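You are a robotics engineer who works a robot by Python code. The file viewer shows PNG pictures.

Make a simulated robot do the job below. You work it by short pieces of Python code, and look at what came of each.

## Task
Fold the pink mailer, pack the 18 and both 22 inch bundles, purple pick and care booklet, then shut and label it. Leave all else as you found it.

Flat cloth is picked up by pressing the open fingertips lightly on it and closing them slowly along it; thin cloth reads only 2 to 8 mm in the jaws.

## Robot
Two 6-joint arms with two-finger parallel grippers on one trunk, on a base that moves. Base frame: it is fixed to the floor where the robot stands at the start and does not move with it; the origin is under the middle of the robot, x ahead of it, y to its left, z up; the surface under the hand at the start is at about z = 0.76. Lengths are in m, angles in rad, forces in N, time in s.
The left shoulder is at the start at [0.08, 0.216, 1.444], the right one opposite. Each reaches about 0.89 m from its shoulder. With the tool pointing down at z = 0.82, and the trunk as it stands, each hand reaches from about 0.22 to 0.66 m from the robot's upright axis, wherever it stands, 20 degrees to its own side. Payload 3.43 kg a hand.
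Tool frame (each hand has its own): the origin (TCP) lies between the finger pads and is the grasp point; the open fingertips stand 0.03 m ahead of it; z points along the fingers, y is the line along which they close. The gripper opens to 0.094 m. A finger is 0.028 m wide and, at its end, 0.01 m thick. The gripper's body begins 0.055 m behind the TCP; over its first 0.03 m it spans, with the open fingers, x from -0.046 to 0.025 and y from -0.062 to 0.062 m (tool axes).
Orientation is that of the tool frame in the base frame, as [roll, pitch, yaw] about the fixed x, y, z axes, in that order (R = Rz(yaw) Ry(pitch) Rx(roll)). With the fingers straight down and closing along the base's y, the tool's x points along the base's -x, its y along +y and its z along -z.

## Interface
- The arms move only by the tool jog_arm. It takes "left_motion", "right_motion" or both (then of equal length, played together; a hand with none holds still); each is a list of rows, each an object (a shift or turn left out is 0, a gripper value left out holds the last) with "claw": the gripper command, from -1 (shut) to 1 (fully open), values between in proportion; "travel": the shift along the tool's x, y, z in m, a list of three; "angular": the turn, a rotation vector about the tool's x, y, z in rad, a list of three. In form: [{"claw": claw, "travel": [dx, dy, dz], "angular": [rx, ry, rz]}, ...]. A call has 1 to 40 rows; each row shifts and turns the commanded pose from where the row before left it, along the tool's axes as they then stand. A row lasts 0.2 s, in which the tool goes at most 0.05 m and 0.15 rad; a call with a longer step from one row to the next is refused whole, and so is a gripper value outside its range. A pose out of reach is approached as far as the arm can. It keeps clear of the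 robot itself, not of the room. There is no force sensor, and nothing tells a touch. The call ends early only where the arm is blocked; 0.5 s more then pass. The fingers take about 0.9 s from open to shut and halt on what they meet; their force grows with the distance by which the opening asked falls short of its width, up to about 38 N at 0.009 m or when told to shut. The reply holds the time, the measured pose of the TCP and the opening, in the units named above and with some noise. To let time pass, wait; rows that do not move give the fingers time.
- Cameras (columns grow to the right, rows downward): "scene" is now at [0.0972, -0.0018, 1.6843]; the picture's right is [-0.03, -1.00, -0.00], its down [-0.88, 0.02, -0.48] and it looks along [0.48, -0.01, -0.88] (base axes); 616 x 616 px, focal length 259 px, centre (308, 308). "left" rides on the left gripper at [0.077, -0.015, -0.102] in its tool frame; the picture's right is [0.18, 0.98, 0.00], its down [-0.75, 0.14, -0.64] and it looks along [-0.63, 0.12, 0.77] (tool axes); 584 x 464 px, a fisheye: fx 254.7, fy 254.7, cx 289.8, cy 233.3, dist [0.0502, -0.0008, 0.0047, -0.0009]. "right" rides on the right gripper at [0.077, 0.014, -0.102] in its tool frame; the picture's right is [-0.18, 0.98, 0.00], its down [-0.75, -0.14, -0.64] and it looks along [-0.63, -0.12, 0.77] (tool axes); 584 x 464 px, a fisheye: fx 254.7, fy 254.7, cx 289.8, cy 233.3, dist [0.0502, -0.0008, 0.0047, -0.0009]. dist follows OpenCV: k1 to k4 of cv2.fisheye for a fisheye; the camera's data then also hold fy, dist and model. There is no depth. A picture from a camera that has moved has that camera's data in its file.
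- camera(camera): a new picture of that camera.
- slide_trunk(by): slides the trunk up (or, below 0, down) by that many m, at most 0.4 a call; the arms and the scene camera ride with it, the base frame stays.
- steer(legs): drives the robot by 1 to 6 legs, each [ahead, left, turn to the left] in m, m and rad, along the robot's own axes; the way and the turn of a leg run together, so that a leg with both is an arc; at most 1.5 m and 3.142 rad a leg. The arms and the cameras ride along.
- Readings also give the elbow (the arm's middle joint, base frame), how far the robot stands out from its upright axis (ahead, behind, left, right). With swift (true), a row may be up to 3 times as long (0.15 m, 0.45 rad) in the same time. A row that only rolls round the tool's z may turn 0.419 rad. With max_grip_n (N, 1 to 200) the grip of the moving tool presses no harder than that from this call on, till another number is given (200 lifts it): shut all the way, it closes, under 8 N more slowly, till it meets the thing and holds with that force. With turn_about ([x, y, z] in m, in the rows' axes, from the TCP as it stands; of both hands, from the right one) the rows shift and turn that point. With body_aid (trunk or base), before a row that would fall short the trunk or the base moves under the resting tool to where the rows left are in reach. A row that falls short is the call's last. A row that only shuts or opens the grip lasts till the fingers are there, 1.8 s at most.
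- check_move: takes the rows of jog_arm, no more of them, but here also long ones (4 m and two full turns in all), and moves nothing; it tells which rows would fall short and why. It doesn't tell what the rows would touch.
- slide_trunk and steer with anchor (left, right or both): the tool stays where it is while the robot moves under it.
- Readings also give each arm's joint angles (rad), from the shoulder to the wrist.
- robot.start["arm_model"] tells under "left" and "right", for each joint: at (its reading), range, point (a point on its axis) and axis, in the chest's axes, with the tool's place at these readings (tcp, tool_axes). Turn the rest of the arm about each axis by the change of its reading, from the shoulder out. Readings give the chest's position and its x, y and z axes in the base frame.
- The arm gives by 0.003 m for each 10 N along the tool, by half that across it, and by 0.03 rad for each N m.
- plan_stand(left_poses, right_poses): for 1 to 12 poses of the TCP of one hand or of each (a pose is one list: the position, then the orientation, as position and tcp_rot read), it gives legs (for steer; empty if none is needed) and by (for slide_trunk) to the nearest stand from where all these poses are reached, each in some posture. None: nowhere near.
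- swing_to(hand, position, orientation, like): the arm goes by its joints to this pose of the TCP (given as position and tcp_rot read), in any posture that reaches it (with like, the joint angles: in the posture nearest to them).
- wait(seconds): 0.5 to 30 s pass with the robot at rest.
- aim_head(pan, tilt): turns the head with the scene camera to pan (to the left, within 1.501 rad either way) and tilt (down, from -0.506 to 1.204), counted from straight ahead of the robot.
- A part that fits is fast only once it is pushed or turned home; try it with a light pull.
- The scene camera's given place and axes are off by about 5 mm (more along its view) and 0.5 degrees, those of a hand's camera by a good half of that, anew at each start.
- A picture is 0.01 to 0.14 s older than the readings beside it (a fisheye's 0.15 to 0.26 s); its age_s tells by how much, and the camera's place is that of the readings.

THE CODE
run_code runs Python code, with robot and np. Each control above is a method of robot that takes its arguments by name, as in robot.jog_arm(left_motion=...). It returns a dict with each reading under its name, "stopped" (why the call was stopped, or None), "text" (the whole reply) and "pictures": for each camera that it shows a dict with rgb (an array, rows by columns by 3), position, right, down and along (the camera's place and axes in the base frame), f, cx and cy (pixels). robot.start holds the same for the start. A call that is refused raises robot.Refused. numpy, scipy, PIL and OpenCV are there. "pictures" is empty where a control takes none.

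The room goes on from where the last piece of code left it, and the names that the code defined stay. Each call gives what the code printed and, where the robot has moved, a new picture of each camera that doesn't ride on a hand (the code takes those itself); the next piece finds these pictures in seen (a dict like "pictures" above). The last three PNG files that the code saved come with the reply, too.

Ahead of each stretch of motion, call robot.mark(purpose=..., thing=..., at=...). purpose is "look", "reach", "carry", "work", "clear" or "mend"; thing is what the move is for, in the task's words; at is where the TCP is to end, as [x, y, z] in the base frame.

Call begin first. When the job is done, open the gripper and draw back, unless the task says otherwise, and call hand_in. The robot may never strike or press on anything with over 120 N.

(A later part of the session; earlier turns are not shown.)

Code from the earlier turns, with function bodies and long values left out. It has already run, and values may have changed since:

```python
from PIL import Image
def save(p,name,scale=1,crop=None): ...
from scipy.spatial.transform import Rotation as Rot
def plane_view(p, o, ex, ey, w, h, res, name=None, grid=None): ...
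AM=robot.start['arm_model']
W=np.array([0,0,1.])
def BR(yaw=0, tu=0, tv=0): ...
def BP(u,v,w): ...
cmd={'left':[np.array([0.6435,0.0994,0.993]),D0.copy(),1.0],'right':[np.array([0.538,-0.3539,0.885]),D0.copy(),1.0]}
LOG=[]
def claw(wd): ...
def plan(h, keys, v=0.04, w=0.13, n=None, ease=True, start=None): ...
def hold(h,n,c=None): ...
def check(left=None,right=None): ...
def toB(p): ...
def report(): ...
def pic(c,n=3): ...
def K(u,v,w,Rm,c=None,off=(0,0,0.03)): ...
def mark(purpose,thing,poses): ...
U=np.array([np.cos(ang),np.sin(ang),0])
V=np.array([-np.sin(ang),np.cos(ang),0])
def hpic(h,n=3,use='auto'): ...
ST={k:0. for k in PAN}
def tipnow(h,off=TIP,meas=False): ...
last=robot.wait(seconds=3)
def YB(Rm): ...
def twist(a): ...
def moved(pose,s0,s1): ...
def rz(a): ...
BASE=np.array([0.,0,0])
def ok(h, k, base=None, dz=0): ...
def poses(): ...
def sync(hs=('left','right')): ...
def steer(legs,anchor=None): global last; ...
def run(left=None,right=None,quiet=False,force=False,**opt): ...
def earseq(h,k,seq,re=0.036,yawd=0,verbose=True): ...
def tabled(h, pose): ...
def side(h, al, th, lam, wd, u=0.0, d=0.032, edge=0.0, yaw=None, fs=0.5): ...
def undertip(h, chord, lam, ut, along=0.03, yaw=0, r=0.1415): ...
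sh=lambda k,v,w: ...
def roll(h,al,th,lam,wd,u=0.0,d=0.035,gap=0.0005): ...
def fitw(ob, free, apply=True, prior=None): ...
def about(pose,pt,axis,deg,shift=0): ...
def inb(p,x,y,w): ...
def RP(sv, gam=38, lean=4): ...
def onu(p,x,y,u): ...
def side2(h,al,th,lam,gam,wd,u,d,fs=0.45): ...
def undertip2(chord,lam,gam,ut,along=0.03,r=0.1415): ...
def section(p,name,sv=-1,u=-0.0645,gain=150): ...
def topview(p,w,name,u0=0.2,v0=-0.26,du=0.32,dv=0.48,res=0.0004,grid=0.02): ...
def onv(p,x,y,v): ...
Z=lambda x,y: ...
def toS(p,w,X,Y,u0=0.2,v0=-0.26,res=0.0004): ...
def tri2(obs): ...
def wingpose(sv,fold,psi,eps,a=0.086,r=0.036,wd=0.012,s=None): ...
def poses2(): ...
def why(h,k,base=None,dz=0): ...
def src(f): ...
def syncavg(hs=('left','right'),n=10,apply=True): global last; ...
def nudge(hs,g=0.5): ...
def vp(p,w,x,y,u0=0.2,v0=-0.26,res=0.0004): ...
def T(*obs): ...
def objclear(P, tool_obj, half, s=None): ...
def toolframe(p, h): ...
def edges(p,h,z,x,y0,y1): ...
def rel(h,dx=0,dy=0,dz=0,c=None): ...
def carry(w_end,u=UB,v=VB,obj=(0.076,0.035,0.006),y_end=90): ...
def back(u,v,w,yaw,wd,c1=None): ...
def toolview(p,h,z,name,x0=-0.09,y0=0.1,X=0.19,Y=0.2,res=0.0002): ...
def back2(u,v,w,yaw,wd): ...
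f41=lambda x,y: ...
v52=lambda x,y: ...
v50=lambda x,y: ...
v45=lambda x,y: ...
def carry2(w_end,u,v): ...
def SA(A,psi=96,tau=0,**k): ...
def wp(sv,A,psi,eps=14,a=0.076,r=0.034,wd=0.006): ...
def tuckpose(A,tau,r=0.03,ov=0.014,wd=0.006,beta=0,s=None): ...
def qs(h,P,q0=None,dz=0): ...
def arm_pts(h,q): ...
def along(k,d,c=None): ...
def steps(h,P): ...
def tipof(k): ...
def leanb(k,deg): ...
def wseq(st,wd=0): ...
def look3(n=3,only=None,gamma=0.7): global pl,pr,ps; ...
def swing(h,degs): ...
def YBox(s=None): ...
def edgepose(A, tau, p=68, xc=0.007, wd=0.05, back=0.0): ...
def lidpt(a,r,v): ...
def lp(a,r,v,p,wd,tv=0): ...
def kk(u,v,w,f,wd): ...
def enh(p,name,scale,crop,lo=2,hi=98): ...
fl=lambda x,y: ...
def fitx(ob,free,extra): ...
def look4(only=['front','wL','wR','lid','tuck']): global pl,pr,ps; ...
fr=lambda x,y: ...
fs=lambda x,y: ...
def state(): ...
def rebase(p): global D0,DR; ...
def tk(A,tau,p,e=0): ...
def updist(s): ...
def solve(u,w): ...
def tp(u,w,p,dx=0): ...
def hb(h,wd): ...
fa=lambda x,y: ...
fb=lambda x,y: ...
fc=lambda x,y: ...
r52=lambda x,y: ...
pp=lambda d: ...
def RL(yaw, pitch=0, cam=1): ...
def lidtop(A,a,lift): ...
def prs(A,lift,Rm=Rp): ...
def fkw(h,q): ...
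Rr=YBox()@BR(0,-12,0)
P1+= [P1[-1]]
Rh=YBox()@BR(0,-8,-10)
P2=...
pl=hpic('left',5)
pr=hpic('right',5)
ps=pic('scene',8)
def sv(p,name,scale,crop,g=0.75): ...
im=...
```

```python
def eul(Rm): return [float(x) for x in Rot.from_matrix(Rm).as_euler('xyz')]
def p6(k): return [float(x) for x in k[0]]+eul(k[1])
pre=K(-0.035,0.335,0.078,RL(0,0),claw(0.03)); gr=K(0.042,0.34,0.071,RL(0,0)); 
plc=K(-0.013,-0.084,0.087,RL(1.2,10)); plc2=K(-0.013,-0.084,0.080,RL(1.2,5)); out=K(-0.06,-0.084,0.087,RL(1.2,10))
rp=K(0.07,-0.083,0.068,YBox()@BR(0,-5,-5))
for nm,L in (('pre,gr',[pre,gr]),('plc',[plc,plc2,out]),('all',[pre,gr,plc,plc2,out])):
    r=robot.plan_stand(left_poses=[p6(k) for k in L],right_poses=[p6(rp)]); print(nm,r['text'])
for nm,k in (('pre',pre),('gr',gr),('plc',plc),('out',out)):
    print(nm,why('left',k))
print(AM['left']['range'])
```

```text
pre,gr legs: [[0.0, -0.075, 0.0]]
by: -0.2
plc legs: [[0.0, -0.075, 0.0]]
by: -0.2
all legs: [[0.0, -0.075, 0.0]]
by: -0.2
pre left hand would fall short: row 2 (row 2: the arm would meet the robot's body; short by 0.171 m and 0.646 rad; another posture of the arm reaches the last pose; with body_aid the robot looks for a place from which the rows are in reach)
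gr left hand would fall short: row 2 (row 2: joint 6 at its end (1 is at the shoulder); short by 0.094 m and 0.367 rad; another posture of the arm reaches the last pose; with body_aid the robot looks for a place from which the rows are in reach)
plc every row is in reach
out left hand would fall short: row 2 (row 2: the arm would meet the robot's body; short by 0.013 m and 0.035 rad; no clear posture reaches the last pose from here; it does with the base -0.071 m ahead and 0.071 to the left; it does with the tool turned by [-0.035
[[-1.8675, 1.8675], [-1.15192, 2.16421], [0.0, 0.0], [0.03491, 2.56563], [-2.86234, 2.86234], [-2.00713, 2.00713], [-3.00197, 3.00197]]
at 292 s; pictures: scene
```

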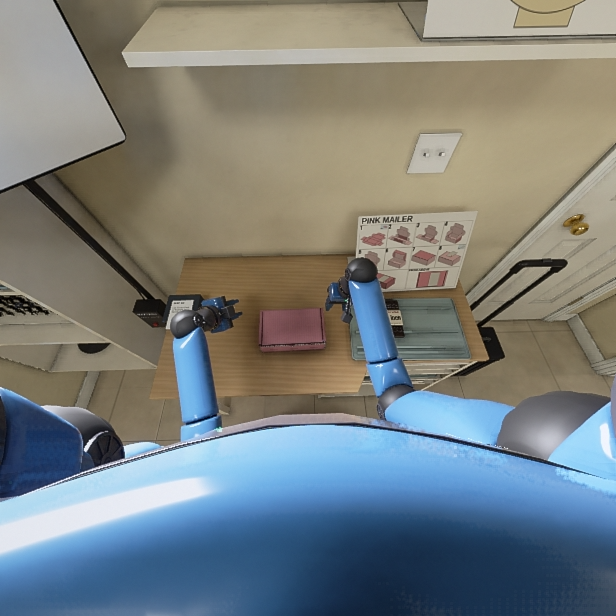

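```python
q0=np.array(last['left_joint angles'])
like=np.array([1.1,0,0,0.94,-1.28,1.2,-0.69])
def handpts(k):
    t,Rm=k[:2]; loc=np.array([[0,0.025,0.03],[0,-0.025,0.03],[0.025,0.062,-0.055],[0.025,-0.062,-0.055],[-0.046,0.062,-0.055],[-0.046,-0.062,-0.055],[0.1,-0.015,-0.1]])
    return np.array([toB(t+Rm@x) for x in loc])
for tgt in [K(-0.035,0.335,0.080,RL(0,0)),K(-0.035,0.29,0.09,RL(0,5)),K(-0.035,0.25,0.10,RL(0,5))]:
    (q1,e),=qs('left',[tgt],like); print('q',np.round(q1,2),round(e,4))
    for s in np.linspace(0,1,9):
        q=q0+(q1-q0)*s; k=fkw('left',q); H=handpts(k); A=arm_pts('left',q)
        print(round(s,2),'tip',np.round(toB(k[0]+0.03*k[1][:,2]),3),'hand min w',H[:,2].min().round(3),'max v',H[:,1].max().round(3),'max u',H[:,0].max().round(3),'elbow',np.round(A[3],3),'wrist',np.round(A[5],3))
print(last['left_elbow'] if 'left_elbow' in last else last.keys())
sv(ps,'s0.png',4,(0,170,300,470),0.8)
```

```text
q [ 1.15 -0.05  0.    1.   -1.31  1.22 -0.66] 0.0
0.0 tip [0.054 0.111 0.16 ] hand min w 0.146 max v 0.235 max u 0.074 elbow [-0.398  0.097  0.294] wrist [-0.09   0.17   0.336]
0.12 tip [0.078 0.225 0.14 ] hand min w 0.123 max v 0.301 max u 0.093 elbow [-0.392  0.096  0.294] wrist [-0.092  0.205  0.302]
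0.25 tip [0.074 0.327 0.138] hand min w 0.117 max v 0.358 max u 0.084 elbow [-0.387  0.097  0.294] wrist [-0.102  0.238  0.267]
0.38 tip [0.056 0.4   0.146] hand min w 0.119 max v 0.406 max u 0.063 elbow [-0.382  0.098  0.294] wrist [-0.119  0.269  0.232]
0.5 tip [0.037 0.441 0.155] hand min w 0.108 max v 0.443 max u 0.041 elbow [-0.378  0.101  0.294] wrist [-0.142  0.295  0.199]
0.62 tip [0.022 0.451 0.155] hand min w 0.093 max v 0.458 max u 0.024 elbow [-0.374  0.104  0.294] wrist [-0.17   0.315  0.166]
0.75 tip [0.009 0.433 0.14 ] hand min w 0.071 max v 0.466 max u 0.01 elbow [-0.371  0.109  0.294] wrist [-0.202  0.329  0.136]
0.88 tip [-0.008  0.392  0.112] hand min w 0.043 max v 0.459 max u -0.008 elbow [-0.369  0.114  0.294] wrist [-0.236  0.336  0.107]
1.0 tip [-0.035  0.335  0.08 ] hand min w 0.018 max v 0.435 max u -0.035 elbow [-0.369  0.119  0.294] wrist [-0.27   0.335  0.08 ]
q [ 1.05 -0.22  0.    1.29 -1.39  1.08 -0.53] 0.0
0.0 tip [0.054 0.111 0.16 ] hand min w 0.146 max v 0.235 max u 0.074 elbow [-0.398  0.097  0.294] wrist [-0.09   0.17   0.336]
0.12 tip [0.071 0.218 0.144] hand min w 0.127 max v 0.295 max u 0.086 elbow [-0.4    0.094  0.294] wrist [-0.098  0.199  0.307]
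0.25 tip [0.063 0.312 0.146] hand min w 0.125 max v 0.344 max u 0.074 elbow [-0.401  0.09   0.295] wrist [-0.112  0.226  0.277]
0.38 tip [0.044 0.379 0.159] hand min w 0.132 max v 0.385 max u 0.051 elbow [-0.402  0.086  0.295] wrist [-0.131  0.249  0.247]
0.5 tip [0.025 0.413 0.172] hand min w 0.127 max v 0.415 max u 0.029 elbow [-0.403  0.082  0.295] wrist [-0.154  0.268  0.218]
0.62 tip [0.012 0.416 0.176] hand min w 0.115 max v 0.425 max u 0.014 elbow [-0.403  0.078  0.295] wrist [-0.181  0.282  0.189]
0.75 tip [0.002 0.393 0.161] hand min w 0.095 max v 0.428 max u 0.003 elbow [-0.402  0.073  0.296] wrist [-0.21   0.291  0.162]
0.88 tip [-0.011  0.35   0.131] hand min w 0.066 max v 0.417 max u -0.01 elbow [-0.4    0.069  0.296] wrist [-0.239  0.293  0.135]
1.0 tip [-0.035  0.29   0.09 ] hand min w 0.036 max v 0.39 max u -0.033 elbow [-0.398  0.064  0.296] wrist [-0.269  0.29   0.11 ]
q [ 0.95 -0.32  0.    1.4  -1.33  0.98 -0.54] 0.0
0.0 tip [0.054 0.111 0.16 ] hand min w 0.146 max v 0.235 max u 0.074 elbow [-0.398  0.097  0.294] wrist [-0.09   0.17   0.336]
0.12 tip [0.067 0.209 0.144] hand min w 0.127 max v 0.288 max u 0.082 elbow [-0.404  0.093  0.295] wrist [-0.101  0.194  0.308]
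0.25 tip [0.058 0.293 0.144] hand min w 0.124 max v 0.331 max u 0.07 elbow [-0.41   0.087  0.295] wrist [-0.117  0.215  0.279]
0.38 tip [0.04  0.353 0.155] hand min w 0.132 max v 0.364 max u 0.048 elbow [-0.415  0.081  0.296] wrist [-0.137  0.232  0.25 ]
0.5 tip [0.022 0.383 0.168] hand min w 0.127 max v 0.387 max u 0.027 elbow [-0.419  0.073  0.297] wrist [-0.16   0.246  0.222]
0.62 tip [0.009 0.384 0.173] hand min w 0.117 max v 0.396 max u 0.012 elbow [-0.422  0.065  0.298] wrist [-0.186  0.255  0.195]
0.75 tip [-0.001  0.358  0.163] hand min w 0.099 max v 0.394 max u 0.001 elbow [-0.424  0.056  0.3  ] wrist [-0.213  0.259  0.169]
0.88 tip [-0.013  0.312  0.137] hand min w 0.074 max v 0.38 max u -0.012 elbow [-0.424  0.047  0.301] wrist [-0.241  0.257  0.144]
1.0 tip [-0.035  0.25   0.1  ] hand min w 0.046 max v 0.35 max u -0.033 elbow [-0.423  0.037  0.303] wrist [-0.269  0.25   0.12 ]
[0.1046, 0.152, 1.054]
at 292 s; pictures: s0.png
```

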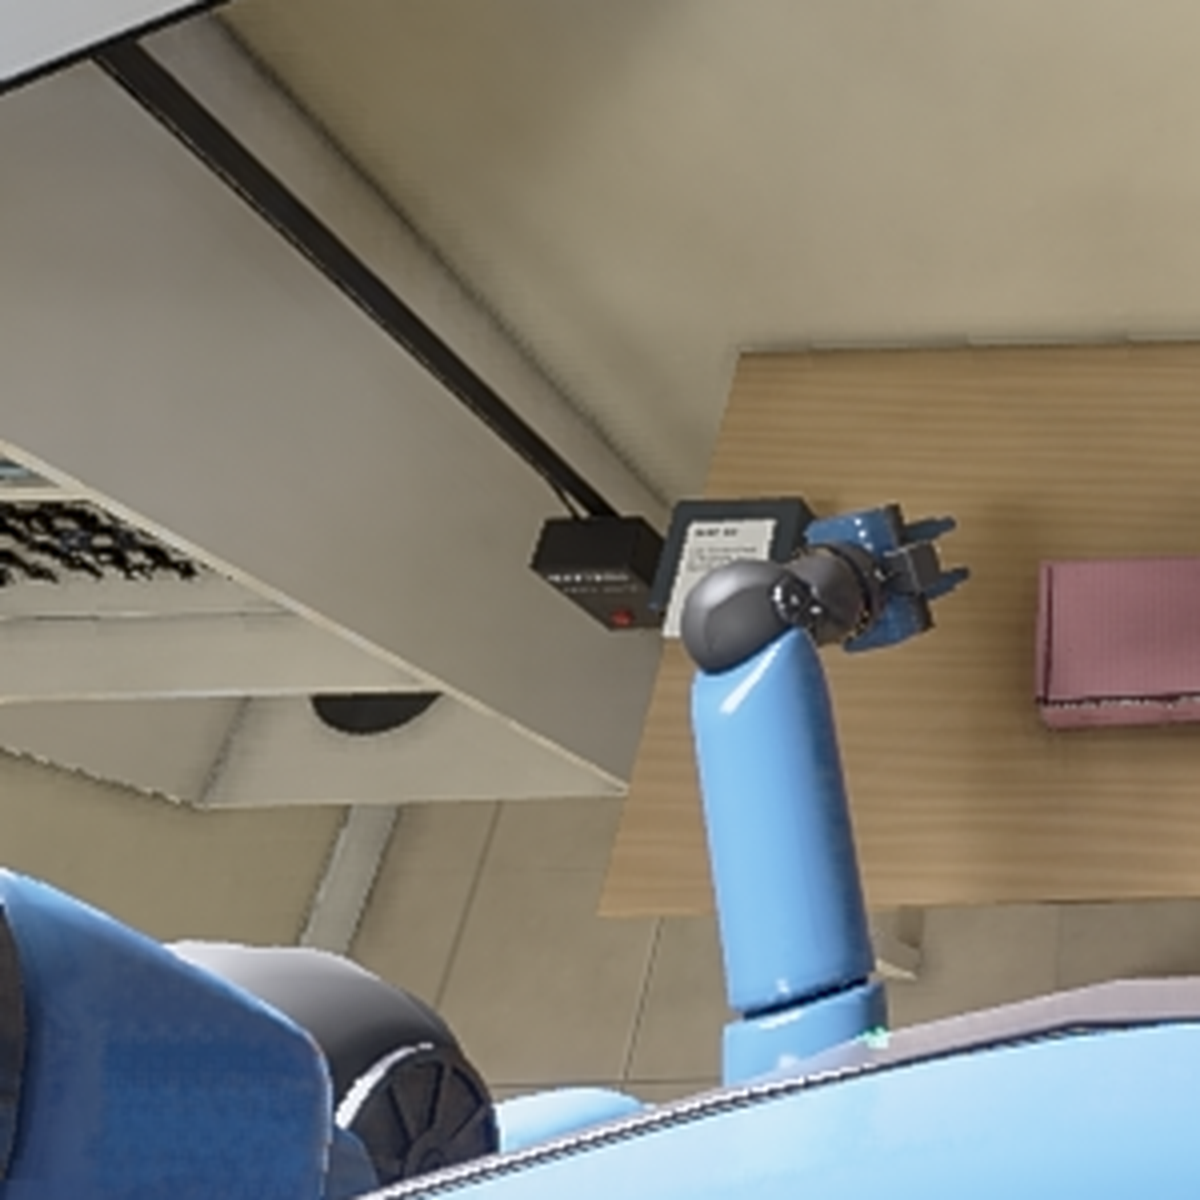

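```python
tgt=K(-0.035,0.295,0.092,RL(0,4),claw(0.03))
(q1,e),=qs('left',[tgt],like); print(np.round(q1,2))
mark('reach','label',[tgt])
r=robot.swing_to(hand='left',position=[float(x) for x in tgt[0]],orientation=eul(tgt[1]),like=[float(x) for x in q1]); last=r; LOG.append(r['text'])
print(r['stopped'],r['text'][:300])
cmd['left']=list(tgt); report()
pl=hpic('left',5); sv(pl,'l.png',2,None,0.7)
ps=pic('scene',6); sv(ps,'s0.png',7,(120,270,260,420),0.8)
```

```text
[ 1.07 -0.21  0.    1.27 -1.37  1.1  -0.54]
None time_s: 296.4
left_position: [0.411, 0.3873, 0.8553]
left_tcp_rot: [1.636, 0.004, 1.692]
left_width: 0.0299
left_joint angles: [1.07, -0.209, 0.0, 1.269, -1.368, 1.098, -0.539]
left_elbow: [0.1106, 0.1221, 1.0546]
right_position: [0.5824, -0.1059, 0.94]
right_tcp_rot: [2.967, 0.142, -3.001]
right_wi
left tip(box) [-0.0357  0.2955  0.0922] meas-cmd [-0.0007  0.0004  0.0001] rot err [-0.2 -0.3  0.2] w 0.0299 q [ 1.07 -0.21  0.    1.27 -1.37  1.1  -0.54]
right tip(box) [ 0.0503 -0.2092  0.1496] meas-cmd [ 0.0003  0.0007 -0.0004] rot err [ 0.  -0.1  0. ] w 0.0403 q [-0.2   0.15  0.    1.77  0.15 -1.75  0.2 ]
chest [0.071, -0.0652, 1.4189] t 296.4
at 296 s; pictures: scene, l.png, s0.png
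```

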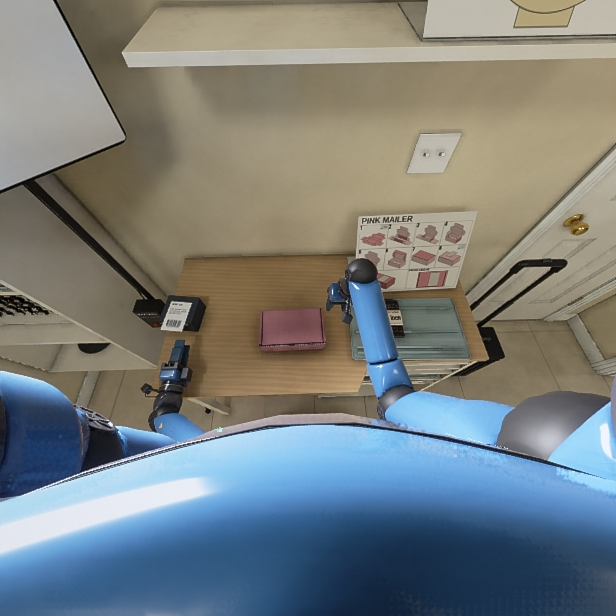

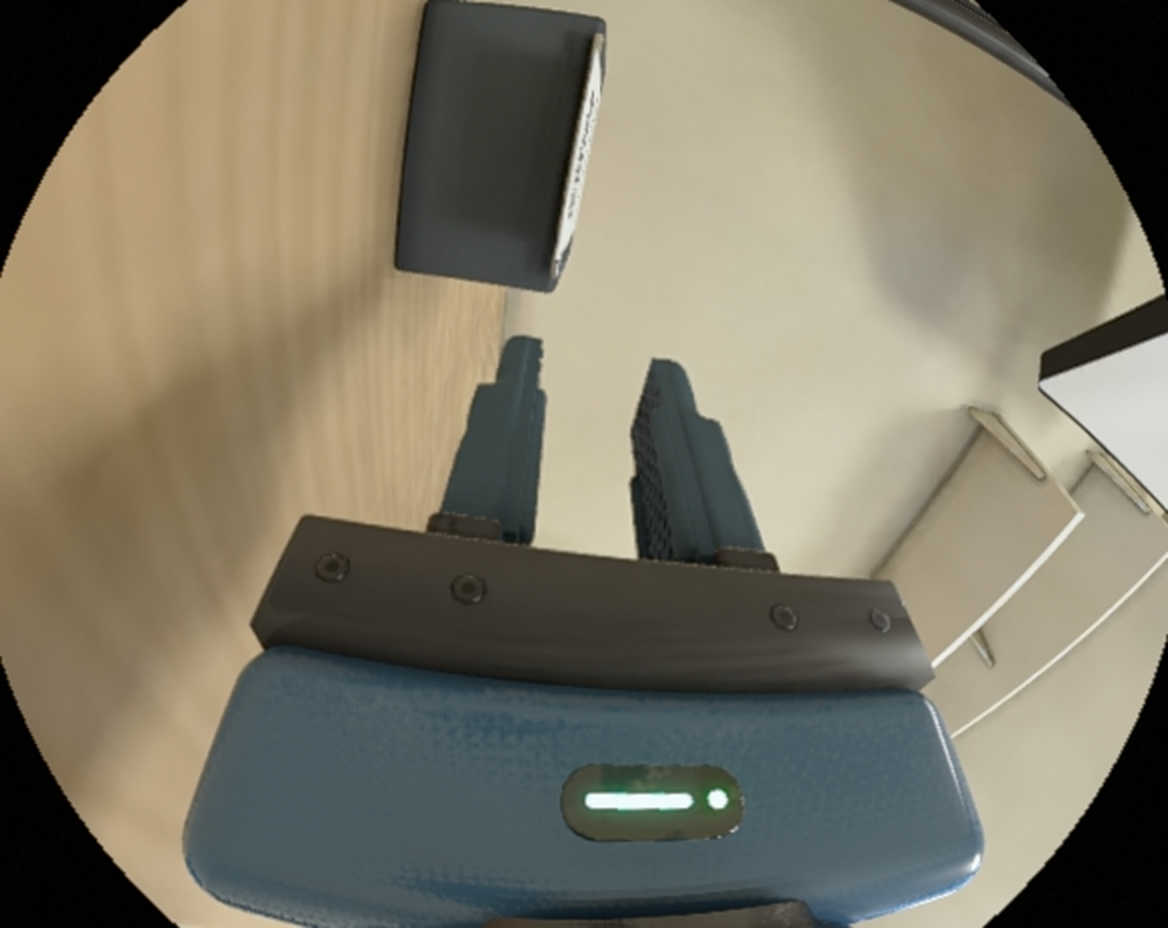

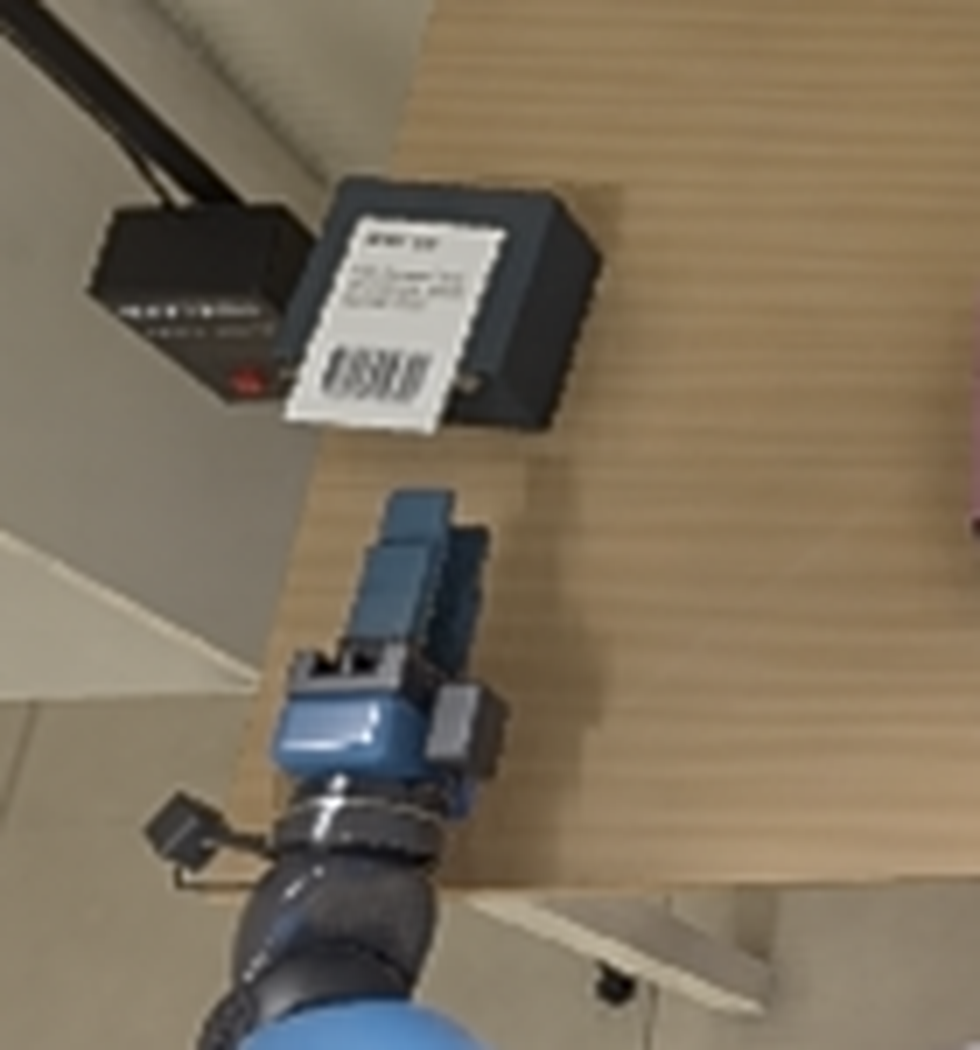

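```python
sv(pl,'l.png',8,(240,0,340,160),0.7)
plane_view(ps,BP(0.19,0.42,0.071),-V,-U,0.17,0.2,0.0002,'s0.png',0.01)
plane_view(pl,BP(0.027,0.42,0.10),-V,-W,0.17,0.06,0.00015,'l2.png',0.005)
print(toB(pl['position']))
```

```text
[-0.16598761  0.37089786  0.08355476]
at 296 s; pictures: l.png, s0.png, l2.png
```

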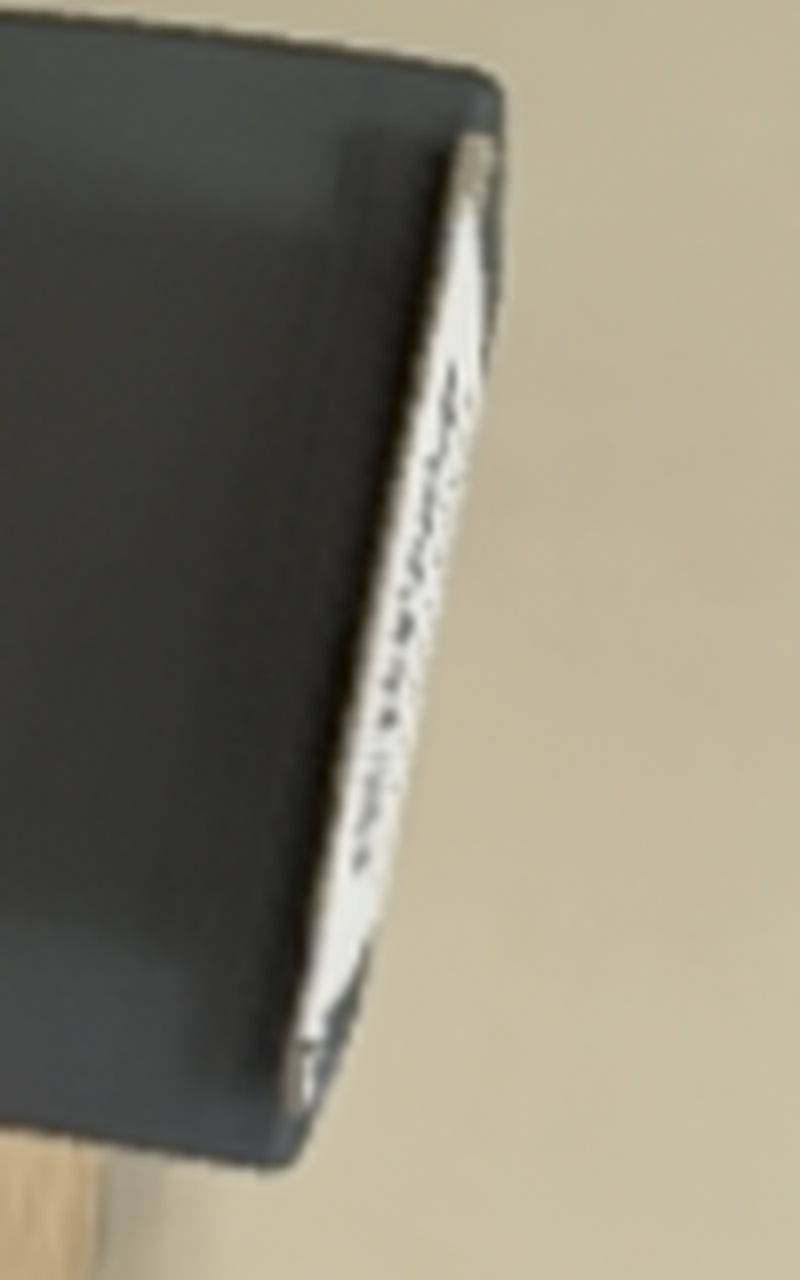

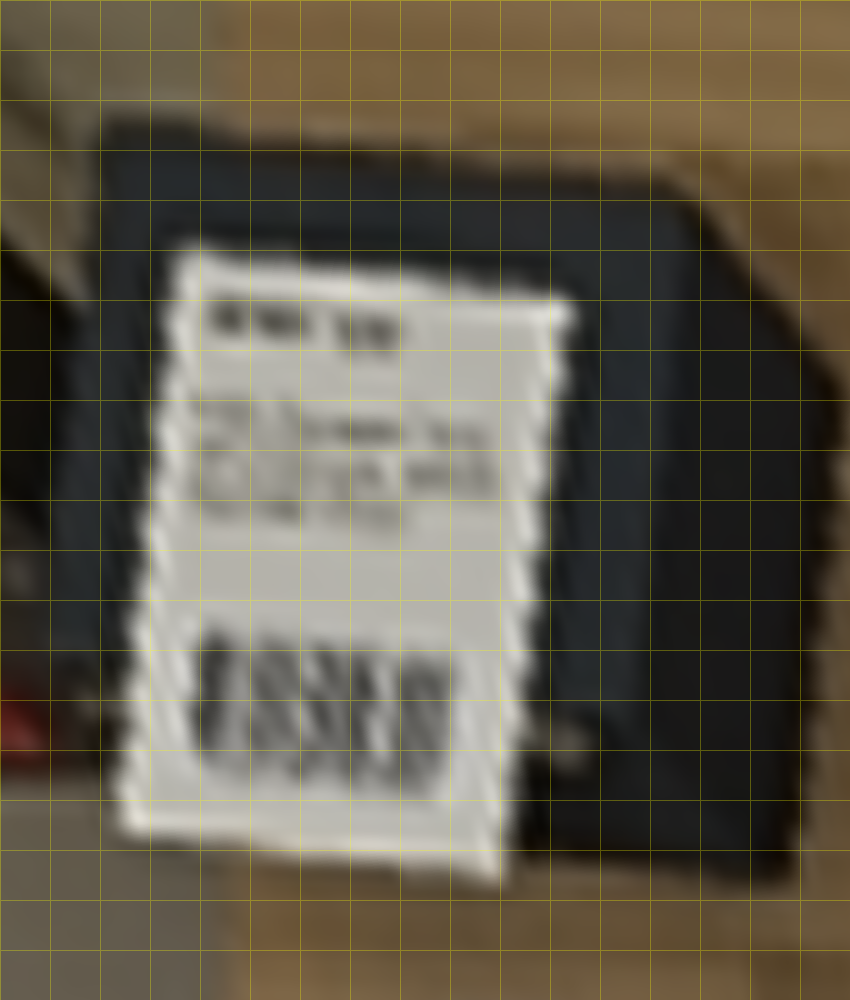

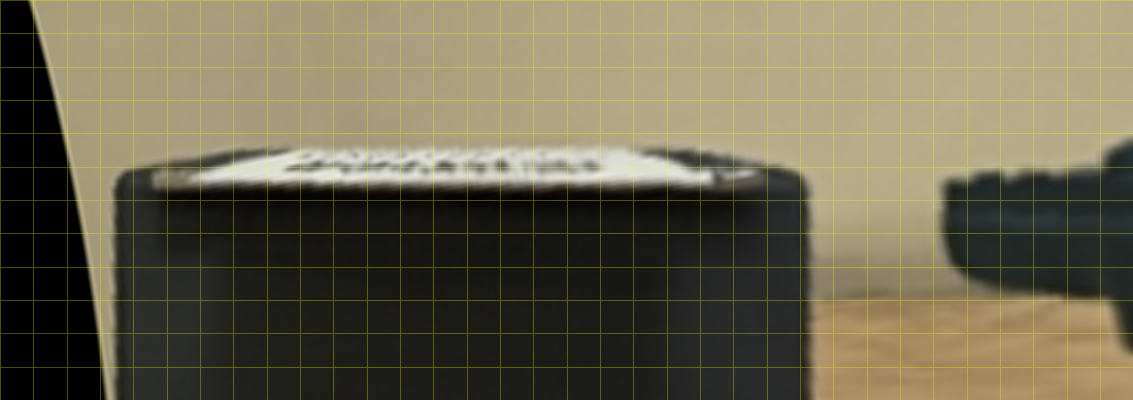

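```python
NL=T((pl,(298.0,25.0)),(ps,(160.7,329.7))); NR=T((pl,(277.6,129.4)),(ps,(182.3,332.0)))
print('near left',NL,'near right',NR, np.linalg.norm(NL-NR), np.degrees(np.arctan2(-(NL-NR)[0],(NL-NR)[1])))
print('bar right end',T((pl,(277.0,139.0)),(ps,(188.8,324.8))))
print('far',T((pl,(301.0,50.0)),(ps,(171.7,300.9))),T((pl,(286.0,116.0)),(ps,(192.1,302.6))))
print(LOG[-1])
# path of the hand for the pinch, and on to the lid
yawL=-6.7
Rg=RL(yawL,0); d=toB(BP(0,0,0)+Rg[:,2])-toB(BP(0,0,0)); mid=(NL+NR)/2
print(d,mid)
```

```text
near left [0.023  0.3921 0.0738] near right [0.0129 0.3172 0.073 ] 0.07558214074766606 -7.679807968957383
bar right end [0.0405 0.3006 0.0722]
far [0.1374 0.3784 0.0762] [0.1286 0.3025 0.0743]
time_s: 296.4
left_position: [0.411, 0.3873, 0.8553]
left_tcp_rot: [1.636, 0.004, 1.692]
left_width: 0.0299
left_joint angles: [1.07, -0.209, 0.0, 1.269, -1.368, 1.098, -0.539]
left_elbow: [0.1106, 0.1221, 1.0546]
right_position: [0.5824, -0.1059, 0.94]
right_tcp_rot: [2.967, 0.142, -3.001]
right_width: 0.0403
right_joint angles: [-0.197, 0.152, 0.0, 1.768, 0.148, -1.749, 0.201]
right_elbow: [0.2614, -0.2399, 1.0648]
trunk travel left (down, up): [-0.75, 0.09]
robot x, y, heading: [0.0717, -0.0667, 0.118]
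stands out: [0.541, 0.408, 0.513, 0.347]
chest position: [0.071, -0.0652, 1.4189]
chest axes: [[0.9933, 0.1153, -0.0001], [-0.1153, 0.9933, -0.0001], [0.0001, 0.0001, 1.0]]
head pan, tilt: [-0.026, 1.072]
[ 0.99317065 -0.11667074  0.        ] [0.01795 0.35465 0.0734 ]
at 296 s; pictures: none, as the robot has not moved
```

```python
yawL=-7.0; Rg=RL(yawL,0); d=np.array([np.cos(np.radians(yawL)),np.sin(np.radians(yawL)),0]); mid=np.array([0.018,0.3547,0.0728])
kp=K(*(mid-0.022*d+[0,0,0.001]),Rg,claw(0.022)); kg=K(*(mid+0.015*d),Rg,claw(0.02))
P=plan('left',[kp,kg],v=0.02,w=0.08)
print(check(P,None),steps('left',P),len(P)); print([np.round(q,2) for q,e in qs('left',[kp,kg])])
# later poses in this posture
Rp=RL(1.2,8)
later=[kg,K(*(mid+0.0*d+[0,0,0.03]),RL(yawL,0)),K(-0.02,0.25,0.12,RL(-5,3)),K(-0.02,0.1,0.12,RL(-2,6)),K(-0.015,-0.084,0.11,Rp),K(-0.013,-0.084,0.085,Rp),K(-0.05,-0.084,0.085,Rp)]
Q=plan('left',[kp]+later,v=0.04)
print(check(Q,None)); 
for q,e in qs('left',Q)[::3]: print(np.round(q,2),round(e,4))
```

```text
every row is in reach (np.float64(0.018), 0.035) 8
[array([ 1.12,  0.17,  0.  ,  0.7 , -1.35,  1.32, -0.73]), array([ 1.01,  0.24,  0.  ,  0.59, -1.26,  1.25, -0.79])]
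left hand would fall short: row 8, 9, 10, 11, 12, 13, 14, 15, 16, 17, 18, 19 (row 8: the arm would meet the robot's body; short by 0.031 m and 0.017 rad; no clear posture reaches the last pose from here; it does with the base -0.071 m ahead and 0.071 to the left; it does with the tool turned by [-0.035, 0.262, 0.0] rad about the base axes; with body_aid the robot looks for a place from which the rows are in reach)
[ 1.1  -0.14  0.    1.18 -1.38  1.16 -0.56] 0.0
[ 1.02  0.2   0.    0.68 -1.29  1.24 -0.74] 0.0
[ 1.   -0.2   0.    1.34 -1.4   1.13 -0.46] 0.0
[ 0.57 -0.45  0.    1.56 -1.12  0.71 -0.63] 0.0
[-0.35 -0.49  0.    1.6   0.8   0.47 -2.27] 0.0
[-0.92 -0.3   0.    1.48  1.45  0.94 -2.76] 0.0
[-1.11 -0.24  0.    1.33  1.49  1.12 -2.68] 0.0
at 296 s; pictures: scene
```

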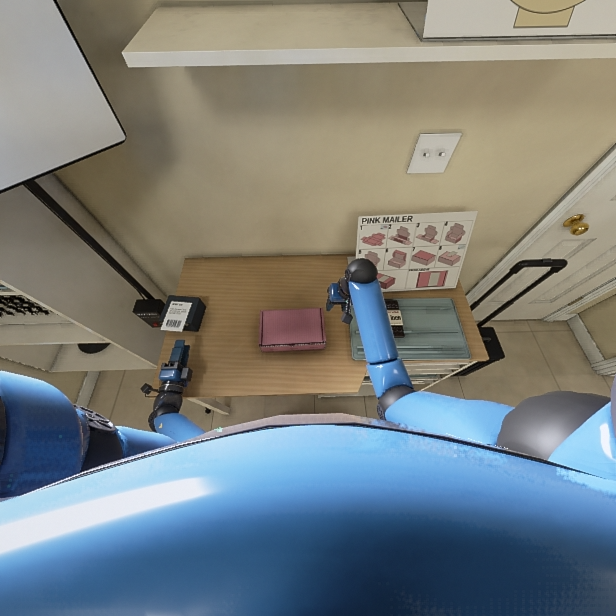

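```python
def virt(P,db,dz=0):
    # db: (ahead,left,turn deg) in robot axes
    hd=np.radians(BASE[2]); b=np.array([BASE[0]+db[0]*np.cos(hd)-db[1]*np.sin(hd),BASE[1]+db[0]*np.sin(hd)+db[1]*np.cos(hd),BASE[2]+db[2]])
    D=rz(BASE[2])@rz(b[2]).T
    return [(D@(k[0]-[b[0],b[1],dz])+[BASE[0],BASE[1],0],D@k[1],k[2] if k[2] is not None else 0) for k in P]
import re
def short(t):
    m=re.search(r'fall short: row ([\d, ]+)',t); 
    return 'ok' if 'every row' in t else (m.group(1).strip()[:28]+(' B' if 'meet' in t.split(';')[0] else ' x'))
Rp=RL(1.2,8)
LP=[K(0.0,0.3,0.12,RL(-6,2)),K(0.0,0.2,0.12,RL(-5,3)),K(0.0,0.1,0.12,RL(-2,6)),K(-0.01,0.0,0.12,Rp),K(-0.015,-0.084,0.11,Rp),K(-0.013,-0.084,0.085,Rp),K(-0.045,-0.084,0.085,Rp),K(-0.05,0.05,0.10,Rp)]
RP=[K(0.07,-0.083,0.12,YBox()@BR(0,-8,-5)),K(0.07,-0.083,0.068,YBox()@BR(0,-8,-5)),K(-0.01,-0.083,0.068,YBox()@BR(0,-8,-5))]
for dz in (0,-0.06,0.05):
  for db in [(0,0,0),(-0.05,0,0),(-0.08,0,0),(-0.11,0,0),(-0.05,0.06,0),(-0.08,0.06,0),(0,0.1,0),(-0.05,-0.08,0),(-0.08,-0.08,0),(-0.05,-0.15,0)]:
    a=check(virt(LP,db,dz),None); b=check(None,virt(RP,db,dz))
    print(dz,db,'L',short(a),'| R',short(b))
```

```text
0 (0, 0, 0) L 2, 3, 4, 5, 6, 7, 8 B | R ok
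0 (-0.05, 0, 0) L ok | R ok
0 (-0.08, 0, 0) L ok | R ok
0 (-0.11, 0, 0) L ok | R ok
0 (-0.05, 0.06, 0) L ok | R ok
0 (-0.08, 0.06, 0) L ok | R ok
0 (0, 0.1, 0) L 1, 2, 3, 4, 5, 6, 7, 8 B | R ok
0 (-0.05, -0.08, 0) L ok | R ok
0 (-0.08, -0.08, 0) L ok | R ok
0 (-0.05, -0.15, 0) L 8 B | R 2 x
-0.06 (0, 0, 0) L 2, 3, 4, 5, 6, 7, 8 B | R ok
-0.06 (-0.05, 0, 0) L 2, 3, 4, 5, 6, 7, 8 B | R ok
-0.06 (-0.08, 0, 0) L 4 x | R ok
-0.06 (-0.11, 0, 0) L 4, 5 x | R ok
-0.06 (-0.05, 0.06, 0) L 1, 2, 3, 4, 5, 6, 7, 8 B | R ok
-0.06 (-0.08, 0.06, 0) L 4, 5 x | R ok
-0.06 (0, 0.1, 0) L 1, 2, 3, 4, 5, 6, 7, 8 B | R ok
-0.06 (-0.05, -0.08, 0) L 3, 4, 5, 6, 7, 8 B | R ok
-0.06 (-0.08, -0.08, 0) L 4, 5, 6, 7 x | R ok
-0.06 (-0.05, -0.15, 0) L 4, 5, 6, 7, 8 B | R ok
0.05 (0, 0, 0) L ok | R ok
0.05 (-0.05, 0, 0) L ok | R ok
0.05 (-0.08, 0, 0) L ok | R ok
0.05 (-0.11, 0, 0) L ok | R 2 x
0.05 (-0.05, 0.06, 0) L 7 B | R ok
0.05 (-0.08, 0.06, 0) L ok | R ok
0.05 (0, 0.1, 0) L 5, 6, 7, 8 B | R ok
0.05 (-0.05, -0.08, 0) L ok | R 2 x
0.05 (-0.08, -0.08, 0) L 1 x | R 2 x
0.05 (-0.05, -0.15, 0) L 1, 2 x | R 1, 2, 3 x
at 296 s; pictures: scene
```

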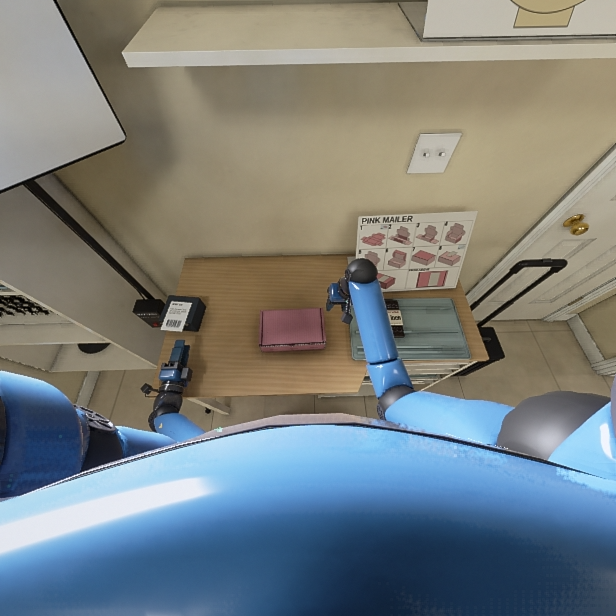

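```python
mark('reach','label',P); run(P,None)
pl=hpic('left',4); sv(pl,'l.png',4,(170,0,400,290),0.7)
ps=pic('scene',6); plane_view(ps,BP(0.19,0.42,0.073),-V,-U,0.17,0.24,0.00025,'s0.png',0.01)
plane_view(pl,BP(0.02,0.42,0.10),-V,-W,0.17,0.06,0.00015,'l2.png',0.005);
```

```text
left tip(box) [0.0317 0.3525 0.0728] meas-cmd [-0.0012 -0.0003 -0.    ] rot err [-0.1  0.  -0. ] w 0.0201 q [ 1.02  0.24  0.    0.6  -1.26  1.25 -0.78]
right tip(box) [ 0.0504 -0.2093  0.1496] meas-cmd [ 0.0004  0.0007 -0.0004] rot err [ 0.  -0.1  0. ] w 0.0403 q [-0.2   0.15  0.    1.77  0.15 -1.75  0.2 ]
chest [0.0711, -0.0652, 1.4189] t 298.9
at 299 s; pictures: scene, l.png, s0.png, l2.png
```

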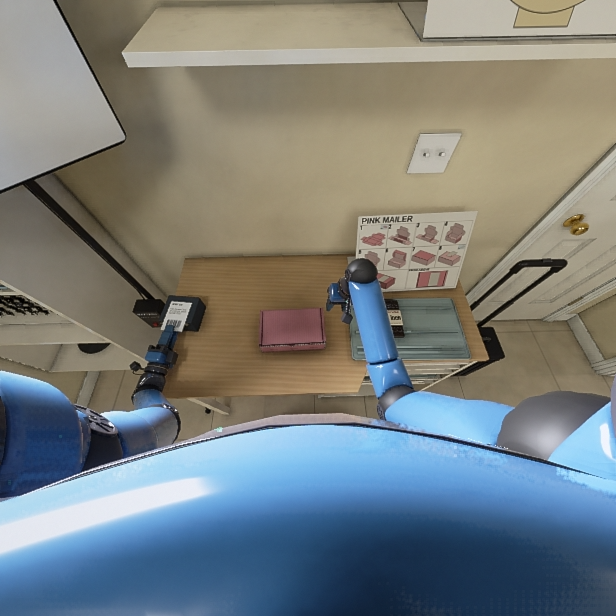

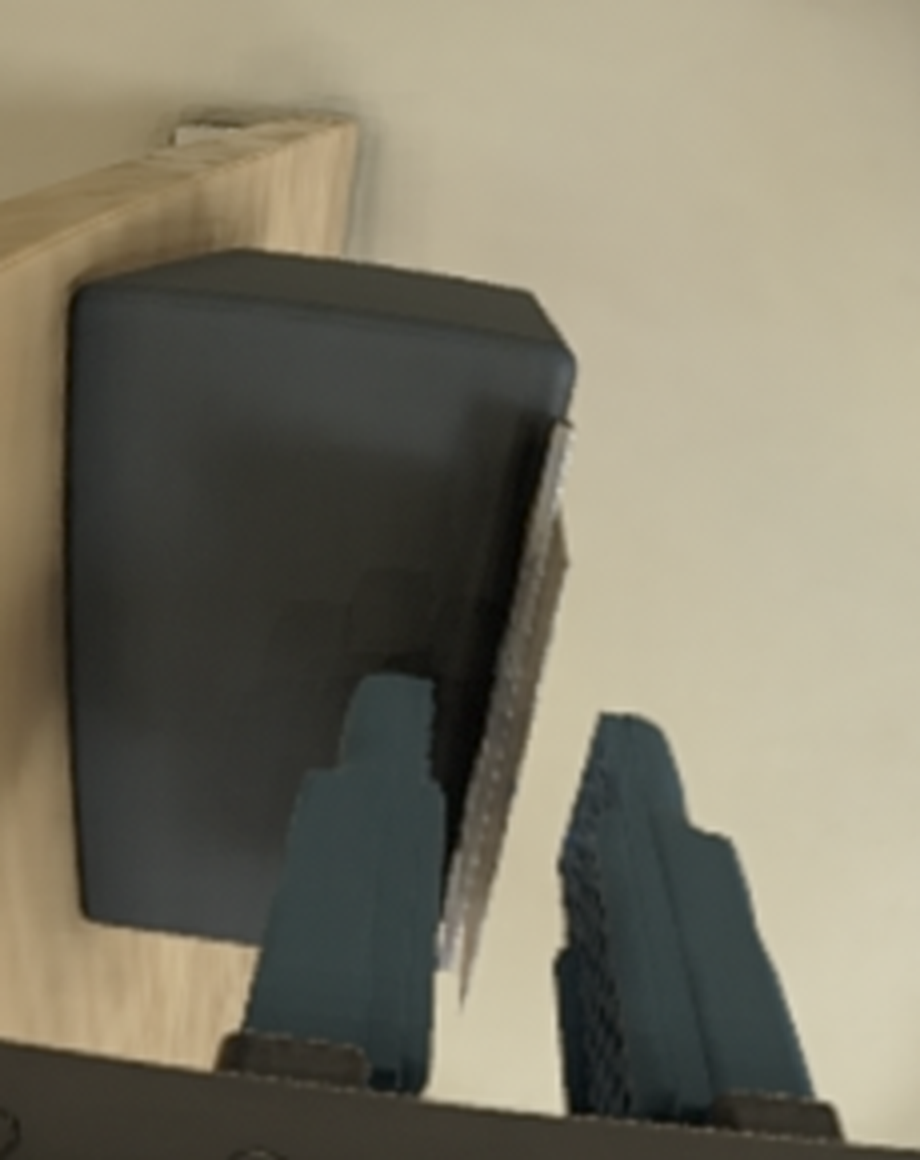

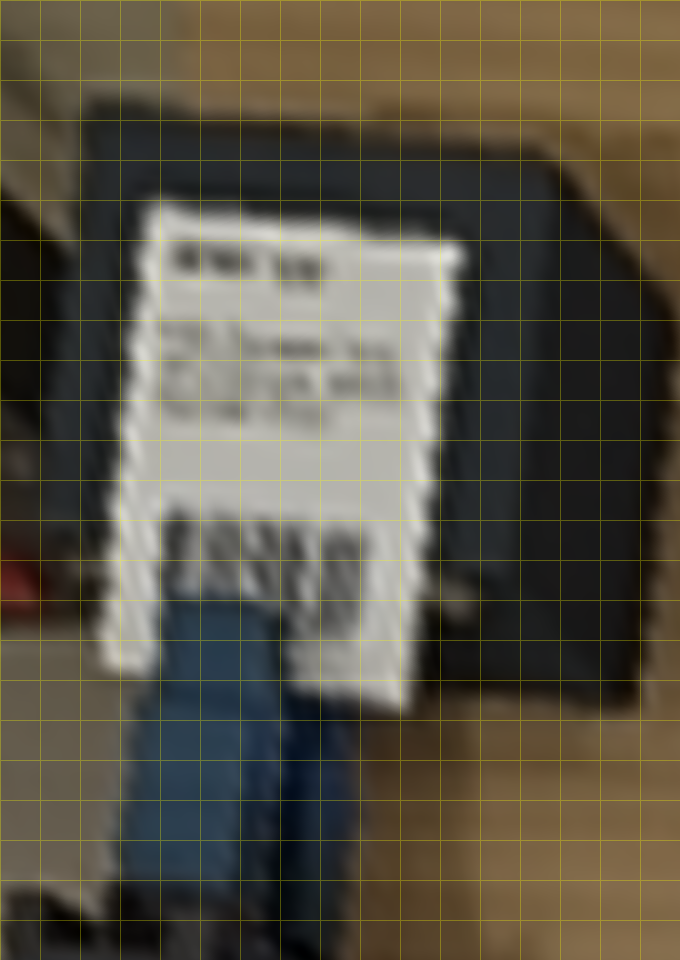

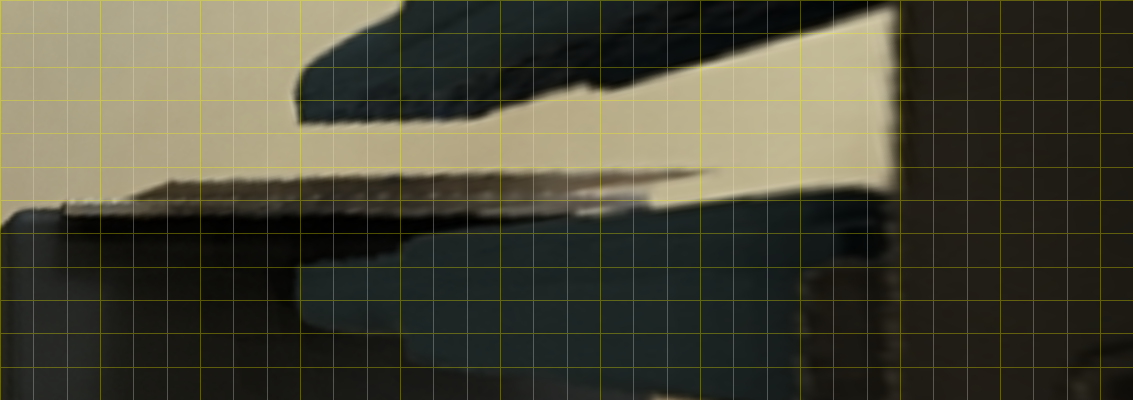

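```python
Pc=hold('left',1,-1.0)
mark('reach','label',Pc); run(Pc,None,max_grip_n=25)
g=mid+0.015*d
Q1=plan('left',[K(*(g-0.004*d+[0,0,0.007]),RL(yawL,2),-1.0),K(*(g-0.014*d+[0,0,0.018]),RL(yawL,4),-1.0)],v=0.006,w=0.05)
mark('work','label',Q1); run(Q1,None)
pl=hpic('left',4); sv(pl,'l.png',4,(170,0,400,290),0.7)
ps=pic('scene',6); plane_view(ps,BP(0.19,0.42,0.073),-V,-U,0.17,0.24,0.00025,'s0.png',0.01)
pr=hpic('right',4); sv(pr,'r.png',8,(500,70,584,190),0.7)
```

```text
left tip(box) [0.0321 0.3524 0.0743] meas-cmd [-0.0008 -0.0004  0.0012] rot err [-0.  -0.5 -0.1] w 0.0003 q [ 1.01  0.24  0.    0.6  -1.26  1.26 -0.79]
right tip(box) [ 0.0502 -0.2094  0.1495] meas-cmd [ 0.0002  0.0006 -0.0005] rot err [ 0.  -0.1  0. ] w 0.0403 q [-0.2   0.15  0.    1.77  0.15 -1.75  0.2 ]
chest [0.0709, -0.0654, 1.4189] t 299.9
left tip(box) [0.019  0.3544 0.0892] meas-cmd [ 0.     -0.0001 -0.0017] rot err [ 0.1 -0.1 -0. ] w 0.0003 q [ 1.05  0.09  0.    0.94 -1.42  1.19 -0.54]
right tip(box) [ 0.0502 -0.2094  0.1497] meas-cmd [ 0.0002  0.0006 -0.0003] rot err [ 0.  -0.1  0. ] w 0.0403 q [-0.2   0.15  0.    1.77  0.15 -1.75  0.2 ]
chest [0.0709, -0.0654, 1.4189] t 301.4
at 301 s; pictures: scene, l.png, s0.png, r.png
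```

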